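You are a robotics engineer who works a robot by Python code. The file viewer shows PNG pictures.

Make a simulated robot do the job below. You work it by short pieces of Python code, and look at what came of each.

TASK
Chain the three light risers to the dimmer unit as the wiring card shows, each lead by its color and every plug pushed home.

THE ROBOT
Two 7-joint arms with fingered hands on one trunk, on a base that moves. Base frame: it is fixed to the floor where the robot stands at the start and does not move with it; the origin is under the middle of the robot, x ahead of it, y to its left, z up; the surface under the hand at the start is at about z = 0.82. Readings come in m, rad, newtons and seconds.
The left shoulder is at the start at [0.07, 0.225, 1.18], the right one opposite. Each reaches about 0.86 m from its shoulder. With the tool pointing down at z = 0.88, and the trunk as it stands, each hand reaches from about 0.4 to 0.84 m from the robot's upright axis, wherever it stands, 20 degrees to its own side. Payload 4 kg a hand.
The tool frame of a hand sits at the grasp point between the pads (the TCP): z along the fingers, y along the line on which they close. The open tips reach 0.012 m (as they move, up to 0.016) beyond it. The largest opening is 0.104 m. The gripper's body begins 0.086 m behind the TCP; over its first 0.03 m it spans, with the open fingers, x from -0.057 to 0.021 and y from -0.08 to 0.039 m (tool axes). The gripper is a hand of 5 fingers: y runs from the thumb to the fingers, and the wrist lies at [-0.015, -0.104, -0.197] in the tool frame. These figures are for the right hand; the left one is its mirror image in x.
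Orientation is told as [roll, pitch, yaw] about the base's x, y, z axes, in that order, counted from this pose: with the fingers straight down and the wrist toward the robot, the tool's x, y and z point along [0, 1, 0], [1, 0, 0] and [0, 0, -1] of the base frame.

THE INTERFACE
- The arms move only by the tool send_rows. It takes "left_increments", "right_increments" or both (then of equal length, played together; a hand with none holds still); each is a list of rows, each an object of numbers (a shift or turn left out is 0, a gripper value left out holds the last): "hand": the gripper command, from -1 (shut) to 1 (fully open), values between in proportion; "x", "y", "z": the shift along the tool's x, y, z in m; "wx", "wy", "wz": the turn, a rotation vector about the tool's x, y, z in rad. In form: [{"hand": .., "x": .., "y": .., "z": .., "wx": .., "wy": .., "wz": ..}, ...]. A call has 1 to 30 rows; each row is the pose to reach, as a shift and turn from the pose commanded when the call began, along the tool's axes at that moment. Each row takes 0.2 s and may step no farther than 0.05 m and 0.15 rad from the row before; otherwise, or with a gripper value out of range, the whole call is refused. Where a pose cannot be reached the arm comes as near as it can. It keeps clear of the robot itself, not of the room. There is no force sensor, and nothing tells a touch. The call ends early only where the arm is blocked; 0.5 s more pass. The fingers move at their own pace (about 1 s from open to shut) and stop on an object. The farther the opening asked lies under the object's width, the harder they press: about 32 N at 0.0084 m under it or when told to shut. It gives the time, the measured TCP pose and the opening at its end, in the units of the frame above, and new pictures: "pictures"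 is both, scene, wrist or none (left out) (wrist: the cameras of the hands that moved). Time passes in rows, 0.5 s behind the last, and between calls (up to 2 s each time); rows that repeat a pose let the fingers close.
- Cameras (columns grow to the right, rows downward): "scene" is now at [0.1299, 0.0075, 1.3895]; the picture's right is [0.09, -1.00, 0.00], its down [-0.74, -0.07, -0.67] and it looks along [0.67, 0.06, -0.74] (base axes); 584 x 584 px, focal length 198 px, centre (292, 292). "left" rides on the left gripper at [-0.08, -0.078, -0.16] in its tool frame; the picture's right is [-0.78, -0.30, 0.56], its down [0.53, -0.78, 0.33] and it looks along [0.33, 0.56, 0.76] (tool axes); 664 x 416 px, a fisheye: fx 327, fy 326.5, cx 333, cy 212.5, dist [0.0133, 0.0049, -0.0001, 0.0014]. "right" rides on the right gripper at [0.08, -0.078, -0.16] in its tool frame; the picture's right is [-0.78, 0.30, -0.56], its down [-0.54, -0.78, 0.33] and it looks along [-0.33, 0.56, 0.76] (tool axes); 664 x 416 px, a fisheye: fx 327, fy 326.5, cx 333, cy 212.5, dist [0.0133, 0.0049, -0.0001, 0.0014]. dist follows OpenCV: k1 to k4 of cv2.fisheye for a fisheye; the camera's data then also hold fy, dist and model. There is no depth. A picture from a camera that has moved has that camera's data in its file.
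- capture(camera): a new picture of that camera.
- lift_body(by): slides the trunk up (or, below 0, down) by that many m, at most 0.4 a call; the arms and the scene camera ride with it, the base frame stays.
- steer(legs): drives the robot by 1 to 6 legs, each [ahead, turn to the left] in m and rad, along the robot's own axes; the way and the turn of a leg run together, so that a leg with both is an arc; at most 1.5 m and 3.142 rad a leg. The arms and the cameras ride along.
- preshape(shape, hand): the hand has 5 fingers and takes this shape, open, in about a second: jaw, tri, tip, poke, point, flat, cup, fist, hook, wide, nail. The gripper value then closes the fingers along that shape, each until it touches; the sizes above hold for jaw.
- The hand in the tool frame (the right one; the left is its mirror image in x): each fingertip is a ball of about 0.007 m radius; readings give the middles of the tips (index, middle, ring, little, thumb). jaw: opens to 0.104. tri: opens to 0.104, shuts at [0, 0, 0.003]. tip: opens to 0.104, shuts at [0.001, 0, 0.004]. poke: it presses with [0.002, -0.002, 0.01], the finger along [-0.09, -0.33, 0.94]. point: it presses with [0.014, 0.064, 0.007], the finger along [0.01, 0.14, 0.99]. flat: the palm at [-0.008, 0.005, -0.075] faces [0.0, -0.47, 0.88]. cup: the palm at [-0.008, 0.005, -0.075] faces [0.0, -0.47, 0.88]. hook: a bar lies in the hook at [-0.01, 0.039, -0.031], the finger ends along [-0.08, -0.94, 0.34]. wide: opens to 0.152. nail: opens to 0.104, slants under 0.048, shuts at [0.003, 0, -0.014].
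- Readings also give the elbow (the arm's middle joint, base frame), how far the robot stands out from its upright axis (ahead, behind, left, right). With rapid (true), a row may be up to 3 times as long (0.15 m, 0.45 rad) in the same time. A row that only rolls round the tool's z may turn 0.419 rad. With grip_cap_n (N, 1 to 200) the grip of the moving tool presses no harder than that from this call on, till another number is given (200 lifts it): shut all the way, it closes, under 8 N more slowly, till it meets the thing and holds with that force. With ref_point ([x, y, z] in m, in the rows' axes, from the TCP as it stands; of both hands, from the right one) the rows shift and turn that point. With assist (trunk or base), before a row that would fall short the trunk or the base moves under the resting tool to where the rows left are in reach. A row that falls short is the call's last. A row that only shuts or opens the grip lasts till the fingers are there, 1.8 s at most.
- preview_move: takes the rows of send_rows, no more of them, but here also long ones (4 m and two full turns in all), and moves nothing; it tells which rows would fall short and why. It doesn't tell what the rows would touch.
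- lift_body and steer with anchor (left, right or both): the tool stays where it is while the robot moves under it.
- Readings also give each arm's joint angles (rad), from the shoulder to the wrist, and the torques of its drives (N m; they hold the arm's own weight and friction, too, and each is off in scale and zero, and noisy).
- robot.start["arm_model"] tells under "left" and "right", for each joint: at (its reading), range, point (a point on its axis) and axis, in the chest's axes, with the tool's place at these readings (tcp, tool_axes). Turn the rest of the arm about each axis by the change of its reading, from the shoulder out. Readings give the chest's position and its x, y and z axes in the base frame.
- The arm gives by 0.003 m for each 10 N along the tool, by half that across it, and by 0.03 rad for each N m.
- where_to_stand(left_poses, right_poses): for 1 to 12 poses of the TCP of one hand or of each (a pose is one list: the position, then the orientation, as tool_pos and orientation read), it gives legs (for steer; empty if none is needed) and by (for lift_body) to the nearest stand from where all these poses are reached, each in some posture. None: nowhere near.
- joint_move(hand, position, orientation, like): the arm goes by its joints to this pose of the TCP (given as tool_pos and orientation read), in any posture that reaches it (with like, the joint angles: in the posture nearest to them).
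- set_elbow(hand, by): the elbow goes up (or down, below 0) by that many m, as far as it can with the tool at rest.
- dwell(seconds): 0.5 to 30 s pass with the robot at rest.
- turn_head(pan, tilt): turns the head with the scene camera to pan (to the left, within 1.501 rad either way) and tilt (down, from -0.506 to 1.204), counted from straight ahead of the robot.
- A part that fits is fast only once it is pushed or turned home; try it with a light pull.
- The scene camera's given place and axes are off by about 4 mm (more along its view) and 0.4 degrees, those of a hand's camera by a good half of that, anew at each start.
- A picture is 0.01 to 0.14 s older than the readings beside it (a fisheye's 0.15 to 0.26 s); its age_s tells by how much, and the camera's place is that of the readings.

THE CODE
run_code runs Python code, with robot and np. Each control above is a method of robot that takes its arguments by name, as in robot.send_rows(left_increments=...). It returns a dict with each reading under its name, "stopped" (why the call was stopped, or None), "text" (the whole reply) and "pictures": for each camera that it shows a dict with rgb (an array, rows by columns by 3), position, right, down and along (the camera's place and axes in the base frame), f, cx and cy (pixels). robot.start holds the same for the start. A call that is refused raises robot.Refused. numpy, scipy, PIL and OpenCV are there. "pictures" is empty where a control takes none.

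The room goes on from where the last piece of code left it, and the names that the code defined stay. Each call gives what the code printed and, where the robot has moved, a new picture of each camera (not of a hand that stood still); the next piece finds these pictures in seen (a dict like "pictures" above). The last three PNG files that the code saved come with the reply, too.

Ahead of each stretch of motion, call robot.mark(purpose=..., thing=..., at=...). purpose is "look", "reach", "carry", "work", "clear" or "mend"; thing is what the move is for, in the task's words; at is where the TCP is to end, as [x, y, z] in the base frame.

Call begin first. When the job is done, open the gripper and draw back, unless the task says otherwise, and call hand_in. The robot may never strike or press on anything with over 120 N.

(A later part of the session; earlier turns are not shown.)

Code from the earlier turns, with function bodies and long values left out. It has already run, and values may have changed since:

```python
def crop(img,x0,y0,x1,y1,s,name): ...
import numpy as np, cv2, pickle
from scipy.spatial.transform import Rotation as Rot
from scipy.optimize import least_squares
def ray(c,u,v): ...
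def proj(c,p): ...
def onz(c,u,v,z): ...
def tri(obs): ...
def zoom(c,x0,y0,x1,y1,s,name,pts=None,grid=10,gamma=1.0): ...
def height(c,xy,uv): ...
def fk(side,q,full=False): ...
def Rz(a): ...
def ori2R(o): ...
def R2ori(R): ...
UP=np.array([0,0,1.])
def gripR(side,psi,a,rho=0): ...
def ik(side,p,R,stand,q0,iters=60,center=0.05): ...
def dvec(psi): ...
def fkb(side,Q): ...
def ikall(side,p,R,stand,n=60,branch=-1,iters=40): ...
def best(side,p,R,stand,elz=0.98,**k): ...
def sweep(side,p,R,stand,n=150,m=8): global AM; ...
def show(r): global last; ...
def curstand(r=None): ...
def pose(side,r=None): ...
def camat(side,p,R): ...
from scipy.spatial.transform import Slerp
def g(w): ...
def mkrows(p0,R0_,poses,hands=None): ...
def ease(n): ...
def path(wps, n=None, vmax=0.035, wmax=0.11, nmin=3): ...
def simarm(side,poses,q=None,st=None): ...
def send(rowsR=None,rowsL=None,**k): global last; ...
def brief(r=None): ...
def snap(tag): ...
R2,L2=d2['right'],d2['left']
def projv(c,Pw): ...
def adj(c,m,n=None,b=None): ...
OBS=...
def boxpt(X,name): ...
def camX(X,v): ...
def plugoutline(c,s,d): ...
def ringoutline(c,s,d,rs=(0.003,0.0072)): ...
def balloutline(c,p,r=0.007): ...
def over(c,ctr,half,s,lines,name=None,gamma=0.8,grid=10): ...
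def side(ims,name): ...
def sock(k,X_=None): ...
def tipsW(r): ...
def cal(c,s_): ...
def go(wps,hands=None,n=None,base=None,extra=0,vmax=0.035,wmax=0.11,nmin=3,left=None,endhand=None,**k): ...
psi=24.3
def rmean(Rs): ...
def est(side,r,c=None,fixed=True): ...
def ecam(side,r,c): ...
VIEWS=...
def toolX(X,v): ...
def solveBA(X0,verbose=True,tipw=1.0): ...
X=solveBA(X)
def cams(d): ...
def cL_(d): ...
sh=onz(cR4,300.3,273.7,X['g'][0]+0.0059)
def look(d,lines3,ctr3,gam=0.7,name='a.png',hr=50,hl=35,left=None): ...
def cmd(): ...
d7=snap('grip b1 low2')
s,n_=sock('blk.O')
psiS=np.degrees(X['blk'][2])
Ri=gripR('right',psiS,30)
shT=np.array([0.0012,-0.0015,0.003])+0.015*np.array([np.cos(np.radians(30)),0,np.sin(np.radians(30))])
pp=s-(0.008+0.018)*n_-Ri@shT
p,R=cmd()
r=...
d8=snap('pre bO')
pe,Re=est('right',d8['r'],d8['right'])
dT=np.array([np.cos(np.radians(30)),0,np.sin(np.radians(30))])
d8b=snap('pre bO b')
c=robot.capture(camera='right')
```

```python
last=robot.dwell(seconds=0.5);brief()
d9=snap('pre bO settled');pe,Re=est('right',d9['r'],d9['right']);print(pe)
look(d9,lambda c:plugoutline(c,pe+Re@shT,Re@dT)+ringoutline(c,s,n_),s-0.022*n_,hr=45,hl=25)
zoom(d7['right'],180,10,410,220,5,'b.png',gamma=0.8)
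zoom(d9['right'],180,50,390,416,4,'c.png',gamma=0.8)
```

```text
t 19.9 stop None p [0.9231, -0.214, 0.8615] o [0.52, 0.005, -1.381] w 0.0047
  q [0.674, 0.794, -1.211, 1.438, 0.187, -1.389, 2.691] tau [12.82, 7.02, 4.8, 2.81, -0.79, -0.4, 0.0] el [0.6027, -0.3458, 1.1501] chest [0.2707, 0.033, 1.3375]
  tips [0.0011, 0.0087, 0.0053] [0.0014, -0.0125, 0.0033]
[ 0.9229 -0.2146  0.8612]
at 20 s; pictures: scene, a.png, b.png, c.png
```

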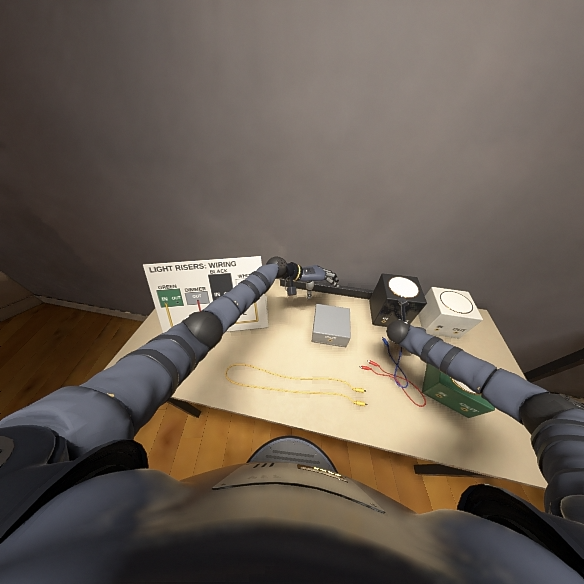

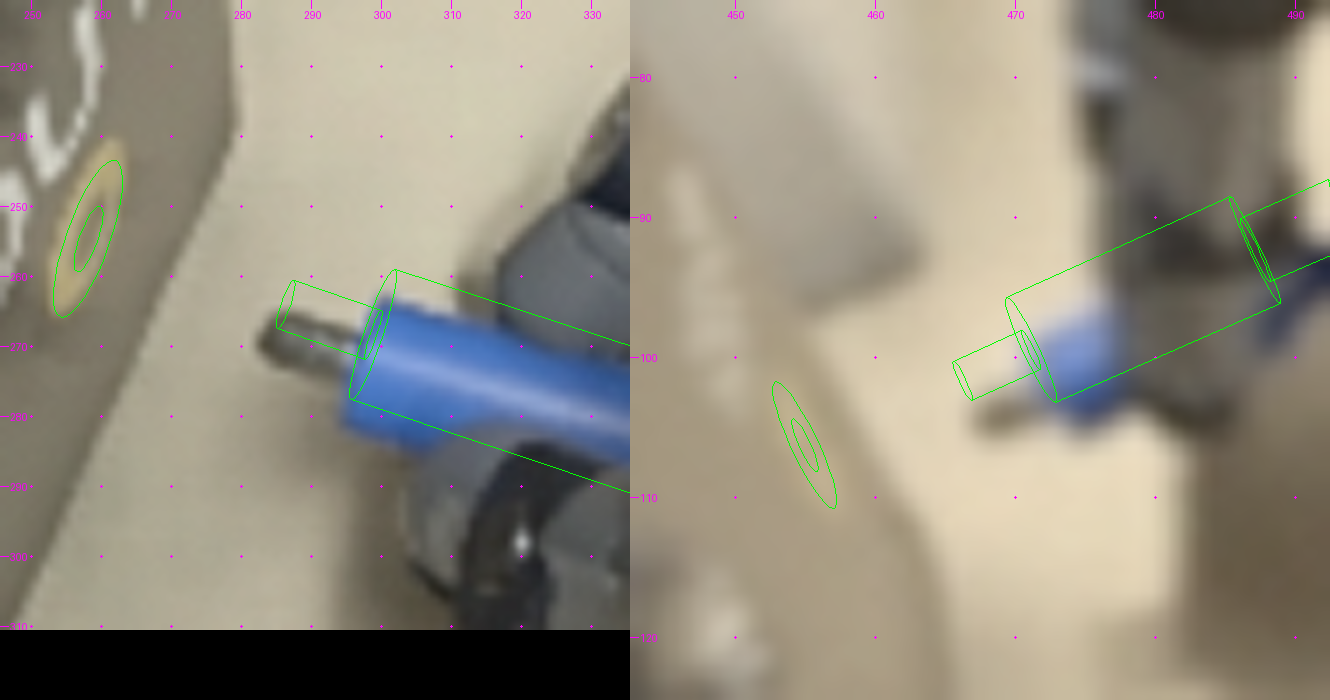

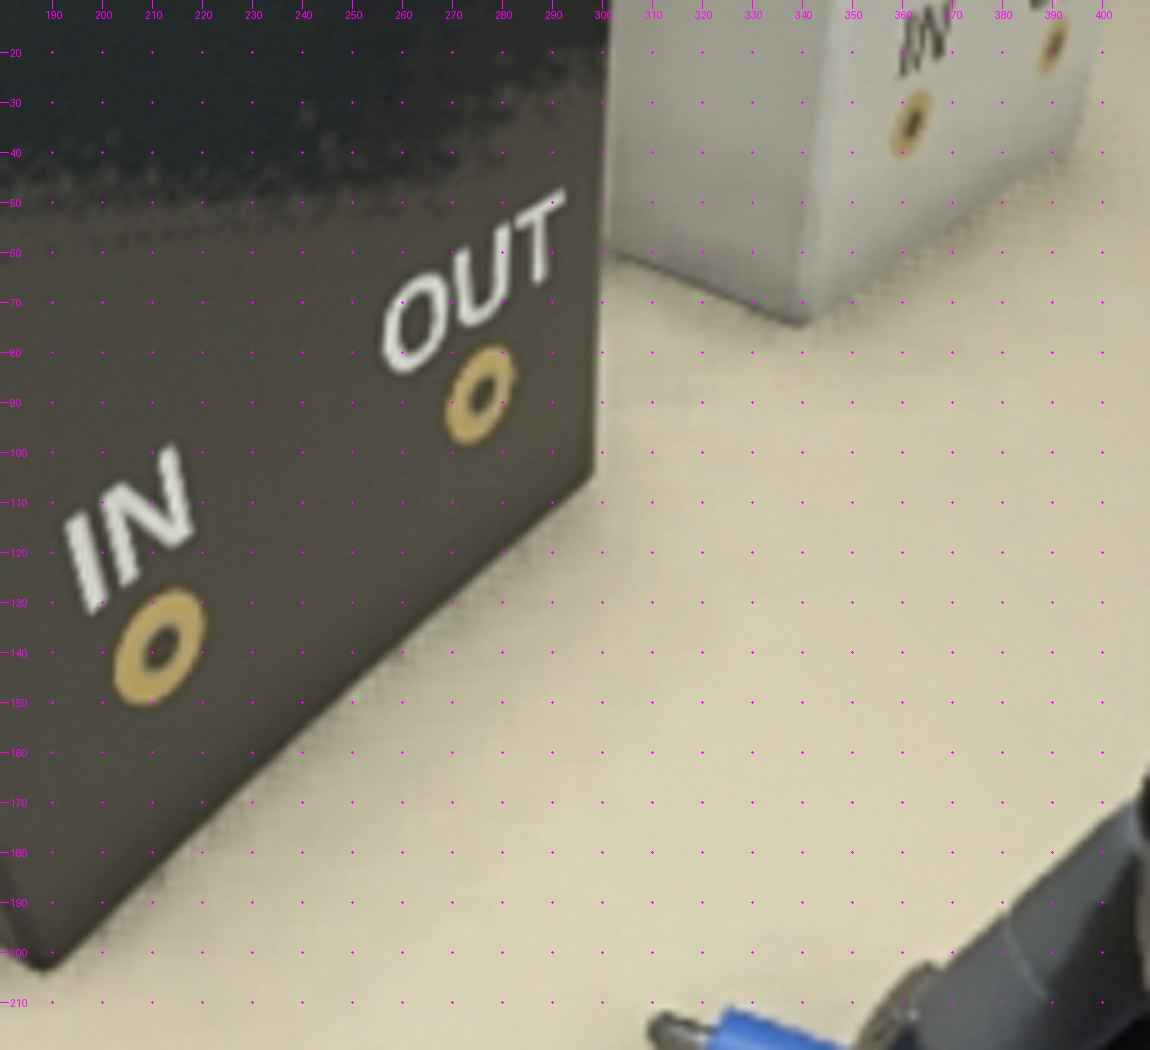

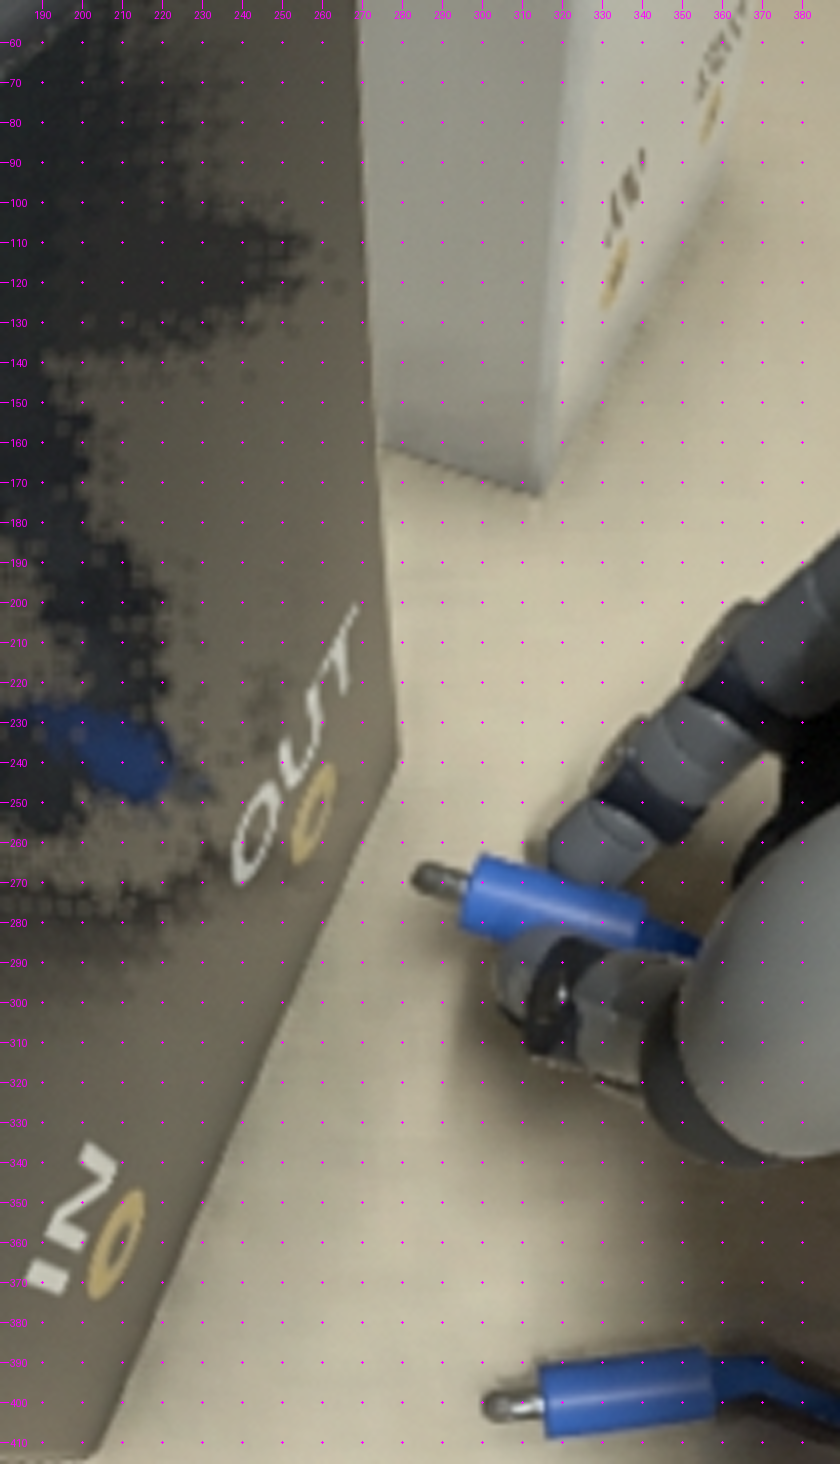

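```python
def shift(a,b,box):
    x0,y0,x1,y1=box
    A=cv2.cvtColor(a[y0:y1,x0:x1],cv2.COLOR_RGB2GRAY).astype(np.float32);B=cv2.cvtColor(b[y0:y1,x0:x1],cv2.COLOR_RGB2GRAY).astype(np.float32)
    M=np.eye(2,3,dtype=np.float32);cv2.findTransformECC(A,B,M,cv2.MOTION_TRANSLATION,(3,100,1e-6));return M[:,2]
for box in [(295,60,380,140),(400,320,480,385),(590,290,640,375),(375,170,440,215)]: print(shift(L2['rgb'],d9['left']['rgb'],box))
OBS.pop('R3');VIEWS.pop('R3');X.pop('nR3')
VIEWS['R7']=(ecam('right',d7['r'],d7['right']),'right',0);VIEWS['R9']=(ecam('right',d9['r'],d9['right']),'right',0)
OBS['R7']={'blk.I':(211.4,138.9),'blk.O':(275.6,88.5),'wht.I':(361.9,34.3),'wht.O':(390.3,18.5),'blk.bfl':(188.3,204),'blk.bfr':(298.1,104.3),'wht.bfl':(339.3,75),'b2':(309.6,215)}
OBS['R9']={'blk.I':(208.4,360.5),'blk.O':(257.8,253),'wht.I':(333.2,117.8),'wht.O':(357.2,78.3),'blk.bfr':(279.3,240),'wht.bfl':(314.5,173.3)}
TIPOBS=[('R7','R7',np.array([0.0003,0.0234,0.0037]),(336,243.3)),('R7','R7',np.array([0.0002,-0.0238,0.003]),(310.3,311))]
X=solveBA(X,tipw=0.6,verbose=2)
cLfix=camX(X,'L2');cR9=camX(X,'R9');pe,Re=toolX(X,'R9')
for nm,a,b in (('tip',(282.6,268.7),(467,104.7)),('front',(297.2,272.7),(473,102.2))):
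    P_,e=tri([(cR9,a),(cLfix,b)]);print(nm,P_,Re.T@(P_-pe),e)
print(sock('blk.O'))
```

```text
[ 0.3395 -0.0356]
[ 0.1049 -0.3107]
[-0.7335 -0.0942]
[ 0.1215 -0.2381]
g [0.8244 0.1366 0.0376 0.035  0.0015] +- [1.5 0.4 0.4 0.1 0.3]
dim [0.7936 0.0552 0.167  0.0755] +- [0.8 0.8 3.1 0.6]
blk [ 0.9602 -0.1689  0.183   0.1753] +- [0.7 0.8 2.8 0.7]
wht [ 0.9913 -0.3724  0.1415  0.1353] +- [0.9 1.1 3.7 1. ]
grn [ 0.7111 -0.3478 -0.22    0.1059] +- [0.9 1.  4.3 0.8]
right [-0.0003 -0.0016  0.     -0.0016  0.0012 -0.0006] +- [0.6 0.7 1.5 1.4 1.5 1.7]
left [-0.0004 -0.0003  0.0035 -0.0004 -0.0029  0.0014] +- [1.2 1.  1.5 1.9 2.  1.7]
base [ 0.0005 -0.     -0.    ] +- [0.9 1.2 1.1]
b1 [ 0.8628 -0.1199  0.8287] +- [0.9 1.  1.9]
b2 [ 0.878  -0.1559  0.8278] +- [0.9 1.  1.9]
r1 [ 0.746  -0.0789  0.828 ] +- [0.9 1.  1.8]
r2 [ 0.7806 -0.095   0.8284] +- [0.8 0.9 1.8]
y1 [ 0.6662 -0.1003  0.829 ] +- [1.1 1.1 2.6]
y2 [ 0.6255 -0.1075  0.8303] +- [1.3 1.1 2.9]
nR0 [-0.     -0.0001  0.0002 -0.0005 -0.0001  0.0001] +- [0.5 0.5 0.5 0.9 0.7 0.7]
nL0 [ 0.      0.0001  0.0002  0.0002 -0.0003 -0.0001] +- [0.5 0.5 0.5 0.8 0.8 0.8]
nR1 [-0.0001  0.0001 -0.0001  0.0001  0.0002 -0.0001] +- [0.5 0.5 0.5 0.8 0.8 0.8]
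nR2 [ 0.0003  0.     -0.0007  0.0008  0.      0.0003] +- [0.4 0.4 0.6 1.  0.8 0.7]
nL2 [-0.     -0.0001 -0.0002  0.0002  0.0002  0.0001] +- [0.5 0.5 0.5 0.8 0.8 0.7]
nR7 [-0.     -0.0005  0.0017 -0.0006 -0.0002 -0.0001] +- [0.4 0.5 0.7 1.  0.8 0.7]
nR9 [-0.0001  0.0006 -0.0002  0.0001  0.     -0.0003] +- [0.4 0.5 0.5 0.8 0.8 0.8]
R0 {'grn.bfl': (0.2, 1.1), 'wht.tbr': (-1.1, 0.2)}
L0 {}
R1 {}
R2 {}
L2 {'dim.bfl': (-0.6, -1.1), 'wht.tfl': (-0.0, -1.2)}
R7 {}
R9 {'blk.bfr': (-0.2, -2.4)}
tips {0: (-1.2, -0.4), 1: (1.0, -0.6)}
cost 36.44258960047087 295
tip [ 0.9477 -0.2044  0.8579] [ 0.0213 -0.0047  0.0158] [array([0.3, 0.1]), array([-0.1,  0. ])]
front [ 0.9388 -0.207   0.8571] [ 0.0129 -0.0038  0.0118] [array([0.6, 0.2]), array([-0.2,  0.1])]
(array([ 0.9651, -0.2035,  0.862 ]), array([0.9833, 0.1819, 0.    ]))
at 20 s; pictures: none, as the robot has not moved
```

```python
PL=dict(pin=0.009,rp=0.0023,body=0.0258,rb=0.0059,rel=0.010,rr=0.0035)
OFFS={'tip':PL['pin'],'front':0.0,'rear':-PL['body'],'tail':-PL['body']-PL['rel']}
def dT_(a,b): return np.array([np.cos(a)*np.cos(b),np.sin(b),np.sin(a)*np.cos(b)])
def fitplug(pe,Re,obs,tips,a0,sa=5,sperp=0.0015,sy=0.0004):
    mid=(np.array(tips[0])+np.array(tips[4]))/2;u=np.array(tips[0])-np.array(tips[4]);u/=np.linalg.norm(u)
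    def res(x):
        s=x[:3];d=dT_(*x[3:]);r=[]
        for c,k,uv,sg in obs:
            r+=list((projv(c,pe+Re@(s+OFFS[k]*d))[0]-uv)/sg)
        w=s-mid;w=w-d*(w@d);nn=np.cross(d,[0,1,0])
        r+=[w[1]/sy,(w@nn)/sperp,(x[3]-np.radians(a0))/np.radians(sa)]
        return np.array(r)
    x0=np.r_[mid+0.015*dT_(np.radians(a0),0),np.radians(a0),0]
    o=least_squares(res,x0,x_scale=[1e-3]*3+[0.05]*2);sd=np.sqrt(np.diag(np.linalg.inv(o.jac.T@o.jac)))
    s,d=o.x[:3],dT_(*o.x[3:])
    w=s-mid
    print('shoulder',s,'pitch,yaw',np.degrees(o.x[3:]),'sd',np.round(sd[:3]*1e3,2),np.round(np.degrees(sd[3:]),1),'res',np.round(o.fun,1),'grip behind',round(w@d,4),'off',w-d*(w@d))
    return s,d
def relsock(pe,Re,sT,dT,k):
    s,n=sock(k);l=np.cross(UP,n);t=pe+Re@(sT+PL['pin']*dT)-s;d=Re@dT
    print('tip rel socket: along %.1f left %.1f up %.1f mm; yaw %.1f pitch %.1f deg'%(t@n*1e3,t@l*1e3,t[2]*1e3,np.degrees(np.arcsin(d@l)),np.degrees(np.arcsin(d[2]))))
sT,dT=fitplug(pe,Re,[(cR9,'tip',(282.6,268.7),0.5),(cR9,'front',(297.2,272.7),0.5),(cR9,'rear',(338.8,281.5),0.7),(cLfix,'tip',(467,104.7),0.5),(cLfix,'front',(473,102.2),0.9)],last['right_fingertips'],30)
relsock(pe,Re,sT,dT,'blk.O')
def look2(cR,cL,lines3,ctr3,gam=0.7,name='a.png',hr=40,hl=22):
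    ims=[]
    for c,h in ((cR,hr),(cL,hl)):
        if c is not None: ims.append(over(c,projv(c,ctr3)[0],h,int(720/2/h),lines3(c),gamma=gam))
    side(ims,name)
s,n_=sock('blk.O')
look2(cR9,cL_(d9),lambda c:plugoutline(c,pe+Re@sT,Re@dT)+ringoutline(c,s,n_,(0.003,0.008)),s-0.027*n_,hr=52)
```

```text
shoulder [ 0.0135 -0.0037  0.0117] pitch,yaw [28.5085 -6.9174] sd [0.29 0.33 0.62] [2.8 1.4] res [ 0.2  0.5 -0.1 -0.7  0.3  0.1 -0.2  0.3 -0.7 -0.  -0.3  0.4 -0.3] grip behind 0.0144 off [-0.0003 -0.0001  0.0006]
tip rel socket: along -17.2 left 2.4 up -4.3 mm; yaw 7.2 pitch 1.3 deg
at 20 s; pictures: a.png
```

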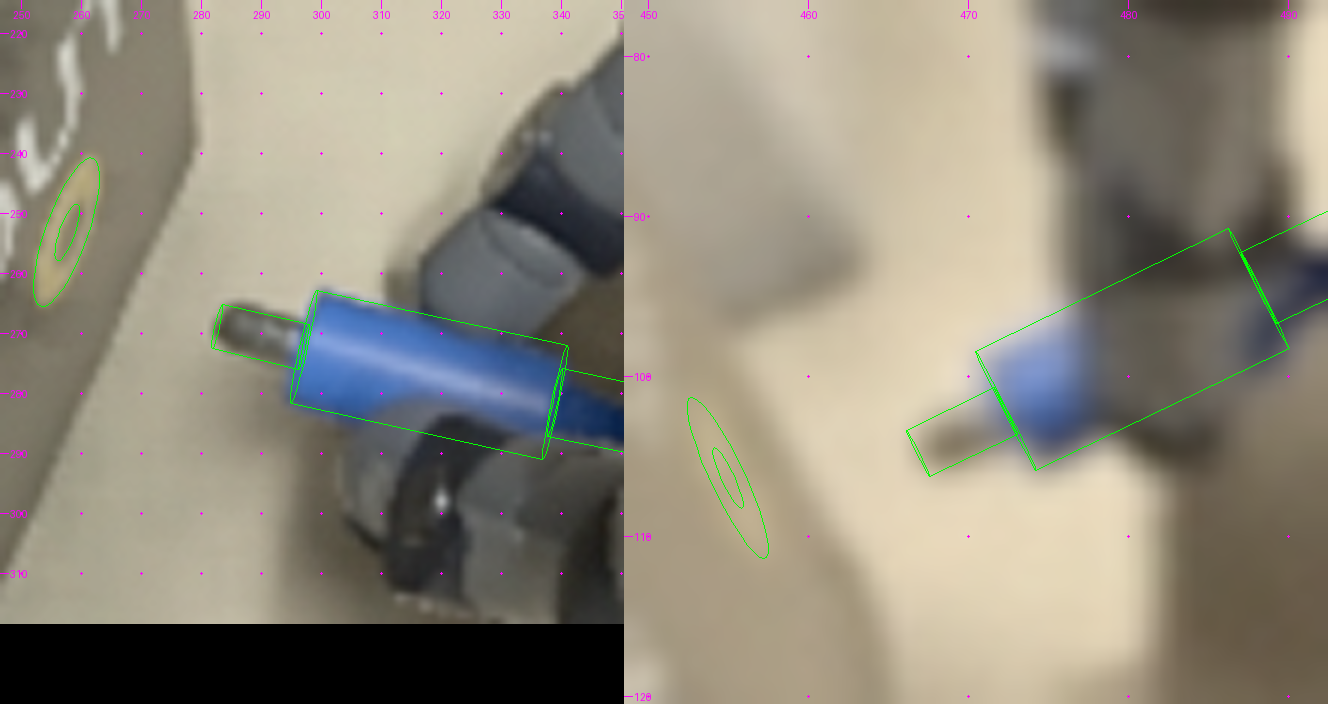

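```python
def alignpose(pe,Re,sT,dT,k,gap,roll=0.0):
    s,n=sock(k);d=Re@dT
    ax=np.cross(d,n);Rn=Rot.from_rotvec(ax/max(np.linalg.norm(ax),1e-9)*np.arccos(np.clip(d@n,-1,1))).as_matrix()@Re
    Rn=Rot.from_rotvec(n*np.radians(roll)).as_matrix()@Rn
    return s-gap*n-Rn@(sT+PL['pin']*dT),Rn
pa_,Ra_=alignpose(pe,Re,sT,dT,'blk.O',0.003)
robot.mark(purpose='carry',thing='blue plug to black OUT',at=[float(x) for x in pa_])
r=go([(pa_,Ra_)],base=(pe,Re),n=4,extra=1,hands=-1,grip_cap_n=12)
d10=snap('mouth bO');pe,Re=est('right',d10['r'],d10['right']);print(pe,pa_);cR=cams(d10)[0]
relsock(pe,Re,sT,dT,'blk.O')
look2(cR,cL_(d10),lambda c:plugoutline(c,pe+Re@sT,Re@dT)+ringoutline(c,s,n_,(0.003,0.008)),s-0.015*n_,hr=40,hl=18)
look2(cR,cL_(d10),lambda c:[],s-0.015*n_,hr=40,hl=18,name='b.png')
```

```text
rows 5 err mm [ 0.2 -0.2 -1. ] mrad [ 2.3 -6.8 -4.5]
t 21.3 stop None p [0.9364, -0.2108, 0.8648] o [0.504, 0.006, -1.513] w 0.0002
  q [0.731, 0.71, -1.199, 1.326, 0.239, -1.473, 2.71] tau [13.64, 7.14, 4.64, 2.76, -0.76, -0.41, -0.02] el [0.6199, -0.3164, 1.1484] chest [0.2707, 0.0331, 1.3377]
  tips [0.0023, 0.0032, 0.0037] [-0.0008, -0.0071, 0.0034]
[ 0.9367 -0.211   0.8655] [ 0.9362 -0.2106  0.8658]
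tip rel socket: along -2.5 left -0.6 up -0.1 mm; yaw -0.2 pitch 0.4 deg
at 21 s; pictures: scene, right, a.png, b.png
```

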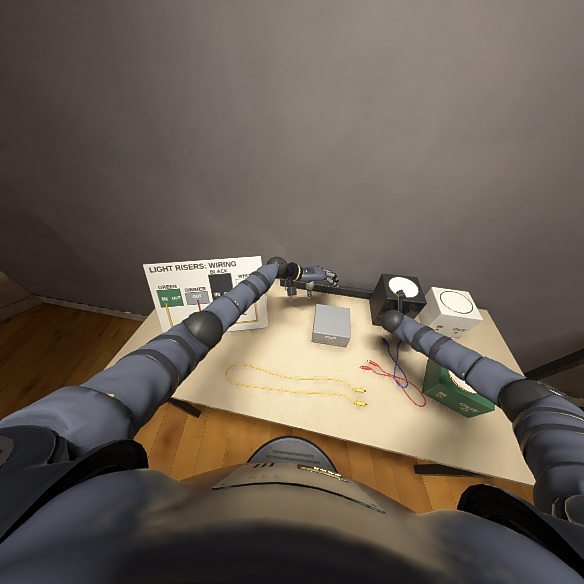

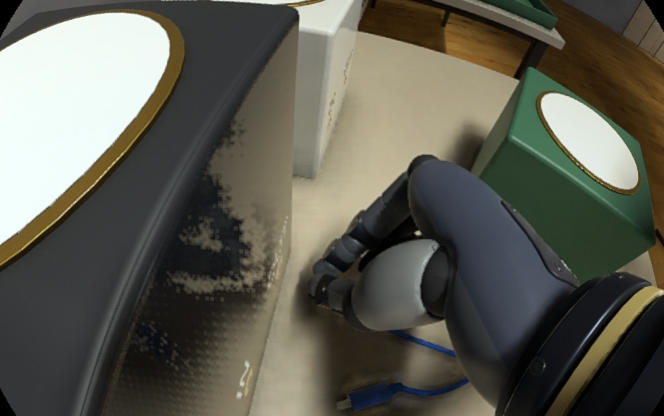

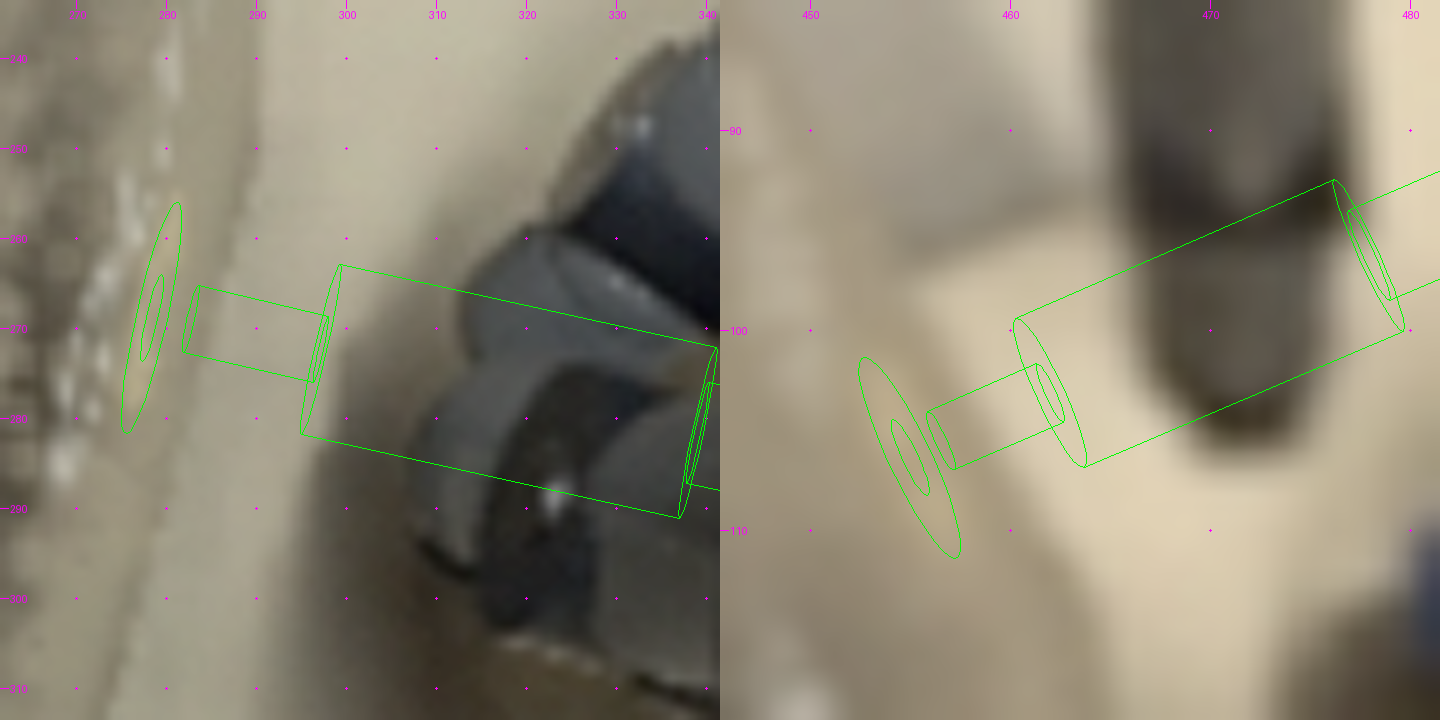

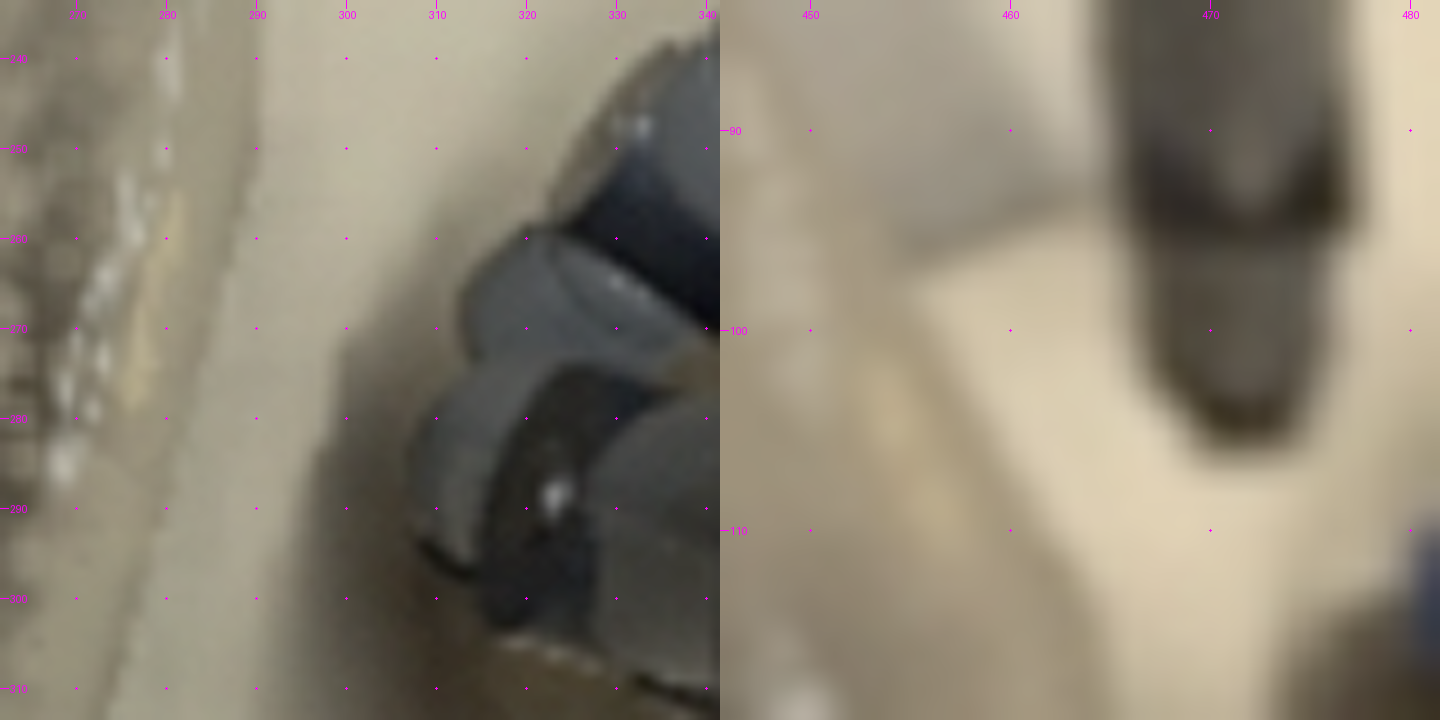

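```python
zoom(d10['left'],440,30,664,190,6,'a.png',gamma=0.7)
zoom(d10['right'],280,220,500,416,6,'b.png',gamma=0.6)
zoom(seen['scene'],340,290,450,420,9,'c.png',gamma=0.7)
```

```text
at 21 s; pictures: a.png, b.png, c.png
```

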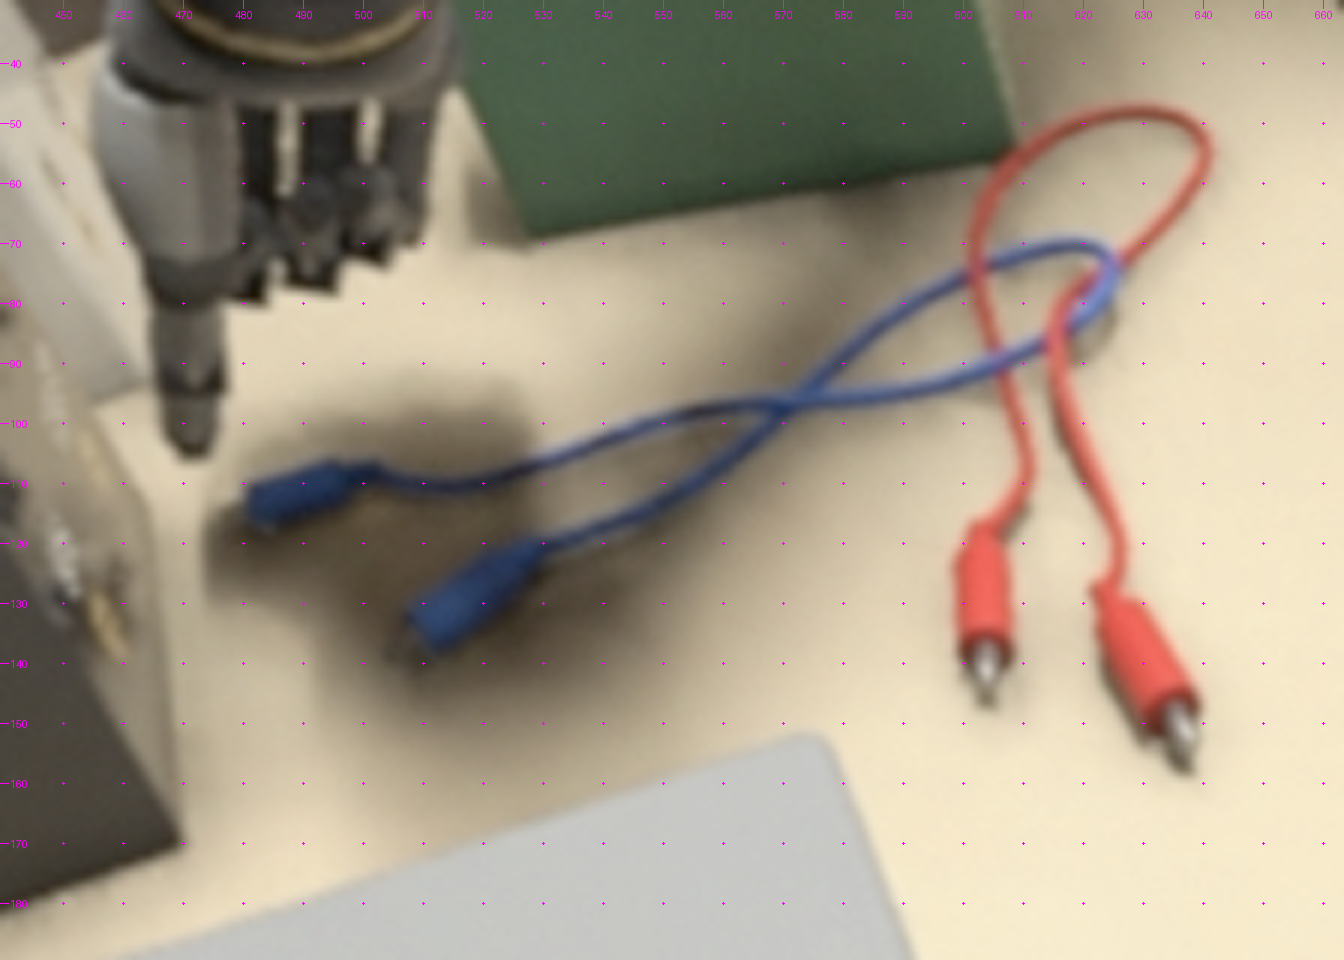

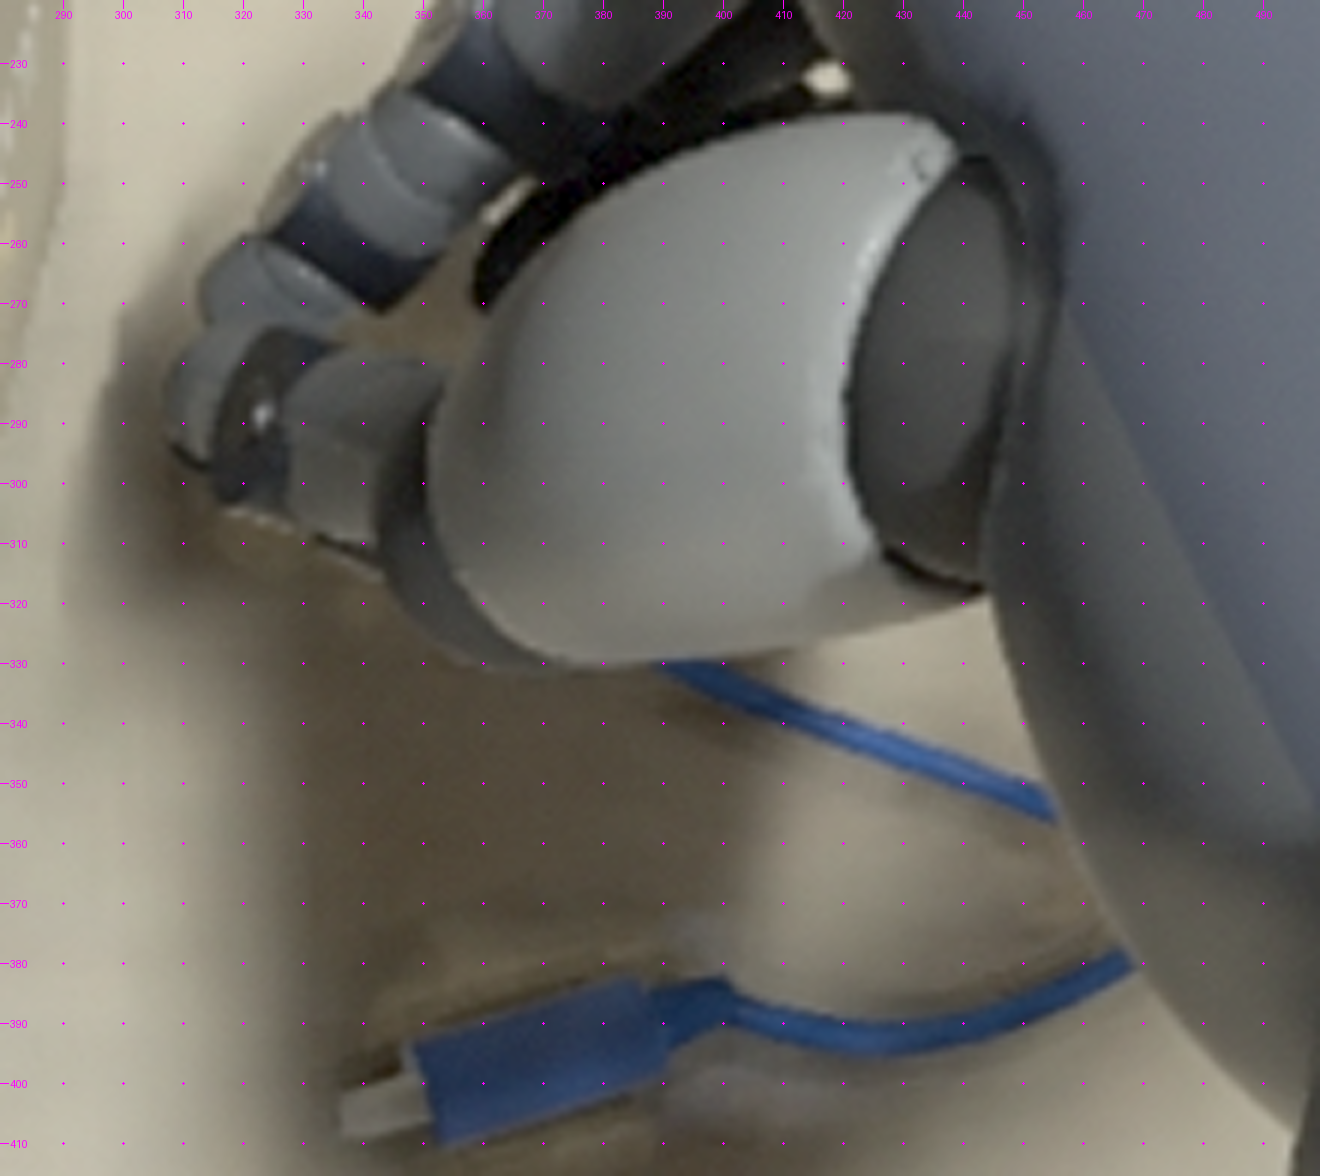

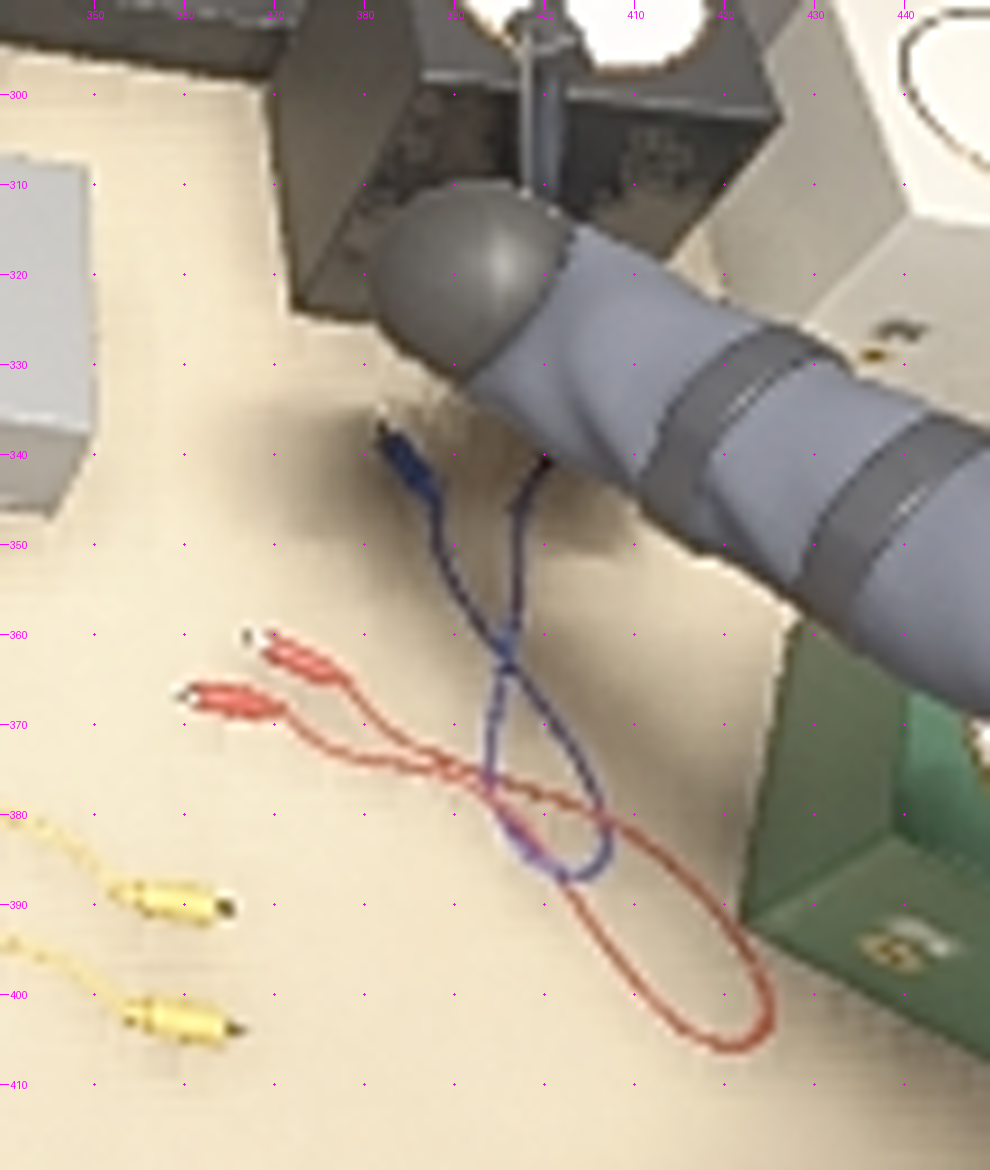

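```python
zp=X['g'][0]+0.0059
def fitflat(obs,z=None,sz=0.0006,pitch_sd=2.0):
    z=zp if z is None else z
    c,k,uv,_=[o for o in obs if o[1]=='front'][0];s0=onz(c,*uv,z)
    c,k,uv,_=[o for o in obs if o[1] in('rear','tail')][0];t0=onz(c,*uv,z);d0=s0-t0
    def dd(x): return np.array([np.cos(x[3])*np.cos(x[4]),np.sin(x[3])*np.cos(x[4]),np.sin(x[4])])
    def res(x):
        r=[]
        for c,k,uv,sg in obs: r+=list((projv(c,x[:3]+OFFS[k]*dd(x))[0]-uv)/sg)
        return np.r_[r,(x[2]-0.013*np.sin(x[4])-z)/sz,x[4]/np.radians(pitch_sd)]
    o=least_squares(res,np.r_[s0,np.arctan2(d0[1],d0[0]),0],x_scale=[1e-3]*3+[0.05]*2)
    print('shoulder',o.x[:3],'yaw,pitch',np.degrees(o.x[3:]),'res',np.round(o.fun,1))
    return o.x[:3],np.degrees(o.x[3]),dd(o.x)
cL=cL_(d10);cR=cams(d10)[0]
s1,psi1,dd1=fitflat([(cL,'front',(481.8,114.3),0.6),(cL,'rear',(497,109.5),0.6),(cL,'tail',(503,107.8),0.6)])
s2,psi2,dd2=fitflat([(cL,'front',(510.3,135.3),0.6),(cL,'rear',(524.8,124.8),0.6),(cL,'tail',(530,121),0.6),(cR,'front',(350.7,401.8),0.6),(cR,'rear',(388.7,390.2),0.6),(cR,'tail',(401,385.5),0.8)])
over(cL,(505,122),(40,25),14,plugoutline(cL,s1,dd1)+plugoutline(cL,s2,dd2),'a.png',gamma=0.6)
s,n_=sock('blk.O');print((s1-s)@n_,(s2-s)@n_)
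```

```text
shoulder [ 0.9379 -0.2127  0.8301] yaw,pitch [-1.7653 -0.7938] res [-0.6 -0.1  0.1  0.1  0.5 -0.1 -0.  -0.4]
shoulder [ 0.8927 -0.1483  0.8291] yaw,pitch [36.3302  2.2951] res [-1.3 -1.3 -0.8 -1.2 -0.1 -1.5  0.3  0.6 -0.9  0.5  1.   0.4 -2.9  1.1]
-0.028504408662284108 -0.06119483676361596
at 21 s; pictures: a.png
```

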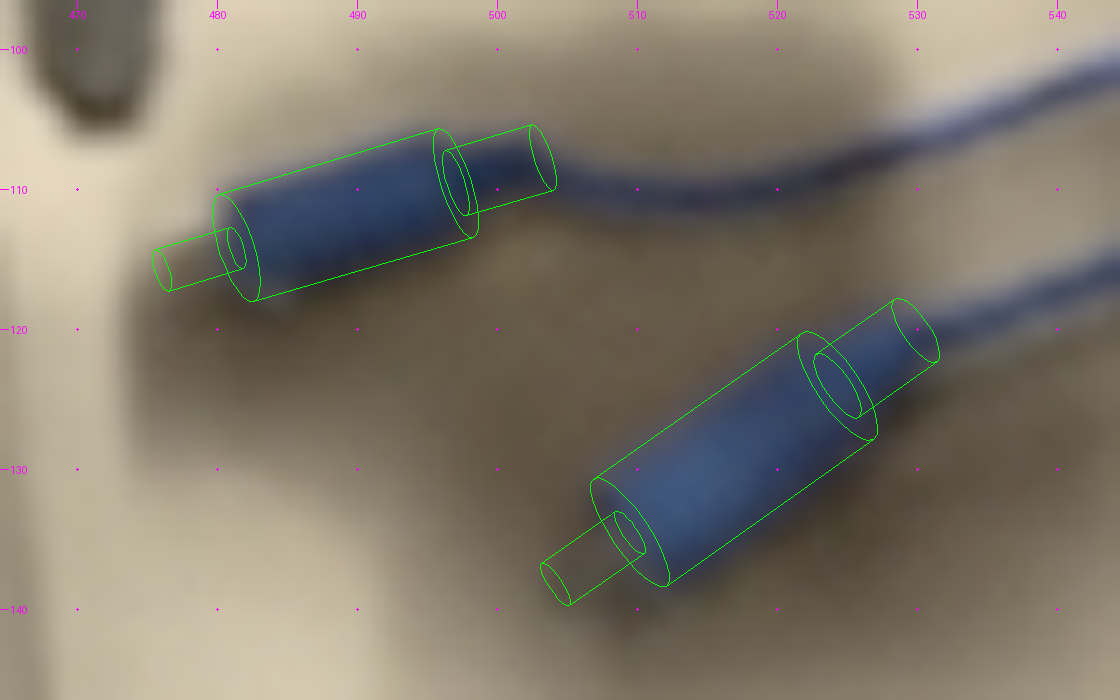

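```python
s1=s1+np.array([0.0004,-0.0015,0]);A1=32
Rg=gripR('right',psi1,A1);BALL=np.array([0.0012,-0.0012,0.004])
pg=s1-0.015*dvec(psi1)-Rg@BALL;pg[2]=0.8308;print(pg)
robot.mark(purpose='mend',thing='blue plug: pick it up again',at=[float(x) for x in pg])
r=go([(pg+UP*0.017,Rg),(pg,Rg)],base=(pe,Re),n=6,extra=1,hands=g(0.027),grip_cap_n=7)
d11=snap('at b1 again');pe,Re=est('right',d11['r'],d11['right']);print(pe);cR=cams(d11)[0]
look2(cR,cL_(d11),lambda c:plugoutline(c,s1,dd1),s1-0.012*dd1,hr=50,hl=22)
```

```text
[ 0.9201 -0.2149  0.8308]
rows 7 err mm [-0.3  0.3  1.2] mrad [-0.  -1.5 -1.4]
t 23.0 stop None p [0.9198, -0.2146, 0.832] o [0.56, 0.0, -1.603] w 0.027
  q [0.642, 0.649, -1.161, 1.26, 0.14, -1.478, 2.841] tau [11.26, 6.65, 3.6, 2.45, -0.25, -0.35, -0.13] el [0.6034, -0.3024, 1.1216] chest [0.2698, 0.0335, 1.3375]
  tips [0.0002, 0.0202, 0.0041] [0.0012, -0.0208, 0.0031]
[ 0.9189 -0.2148  0.8318]
at 23 s; pictures: scene, right, a.png
```

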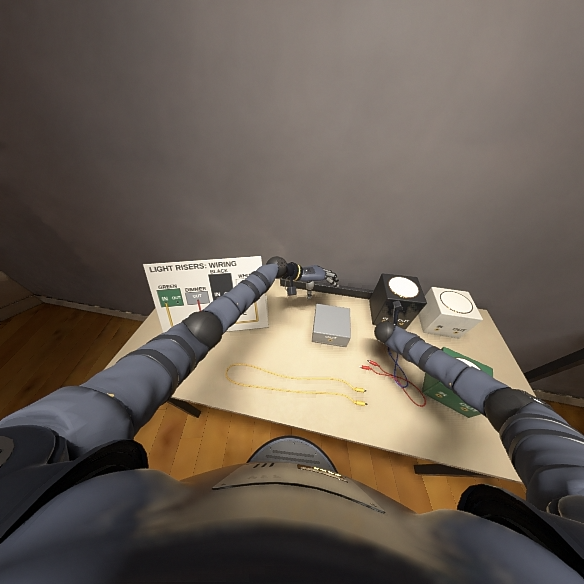

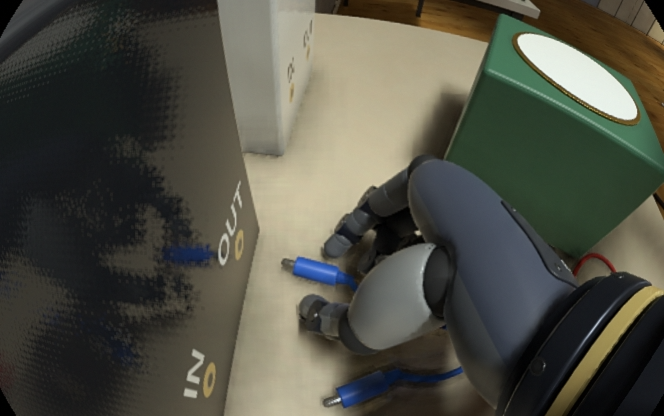

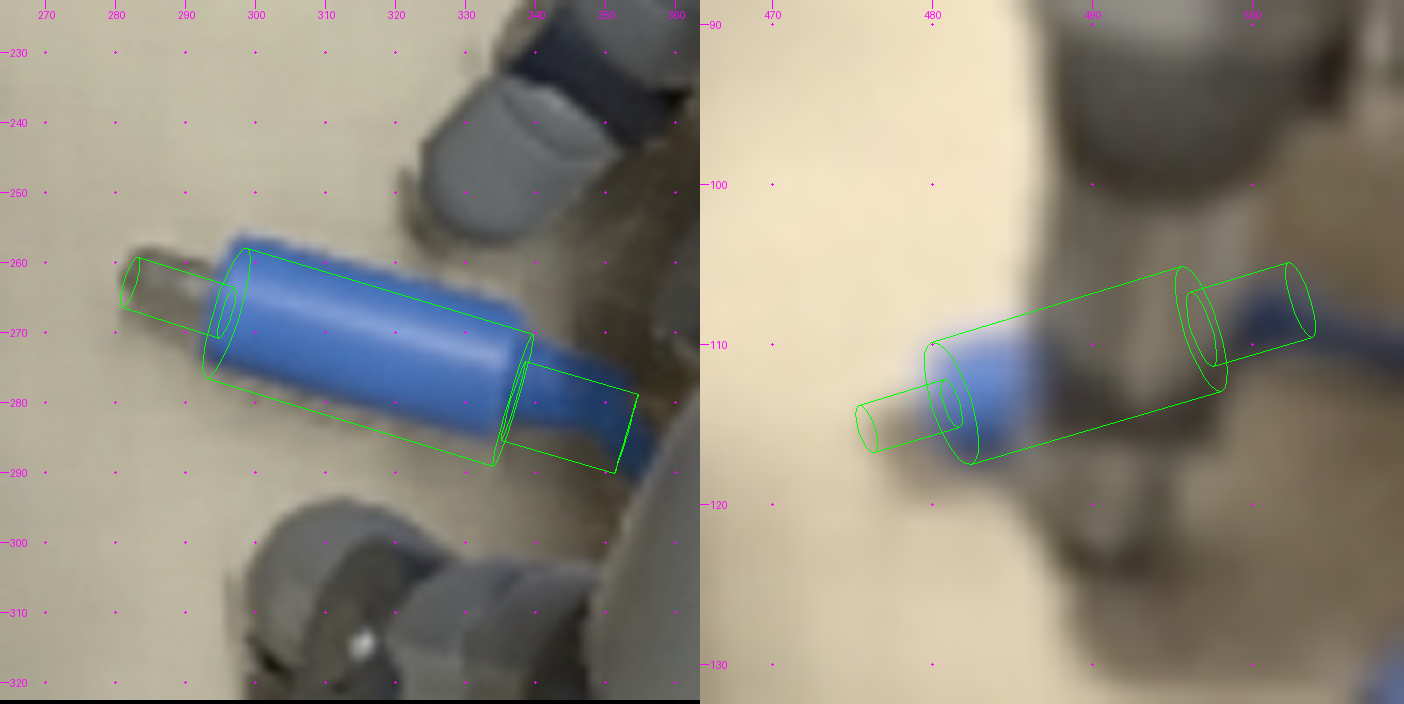

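```python
p,R=cmd();p=p+R@np.array([0,0.0022,0])+0.001*dvec(psi1)
r=go([(p,R)],n=1,base=cmd(),hands=lambda n:[None]+[-1]*(n-1),extra=4,grip_cap_n=7)
d12=snap('grip b1 again');pe,Re=est('right',d12['r'],d12['right']);print(pe);cR=cams(d12)[0]
look2(cR,cL_(d12),lambda c:[],s1-0.012*dd1,hr=50,hl=22)
```

```text
rows 5 err mm [-1.  -0.1  0.8] mrad [-0.  -1.5 -1.4]
t 24.7 stop None p [0.92, -0.2172, 0.8316] o [0.56, 0.0, -1.603] w 0.0058
  q [0.642, 0.653, -1.159, 1.258, 0.141, -1.475, 2.838] tau [11.74, 6.49, 3.51, 2.24, -0.23, -0.52, -0.13] el [0.6025, -0.3029, 1.1231] chest [0.2699, 0.0343, 1.3374]
  tips [0.0013, 0.0091, 0.0041] [0.0006, -0.0119, 0.0029]
[ 0.9199 -0.2178  0.8319]
at 25 s; pictures: scene, right, a.png
```

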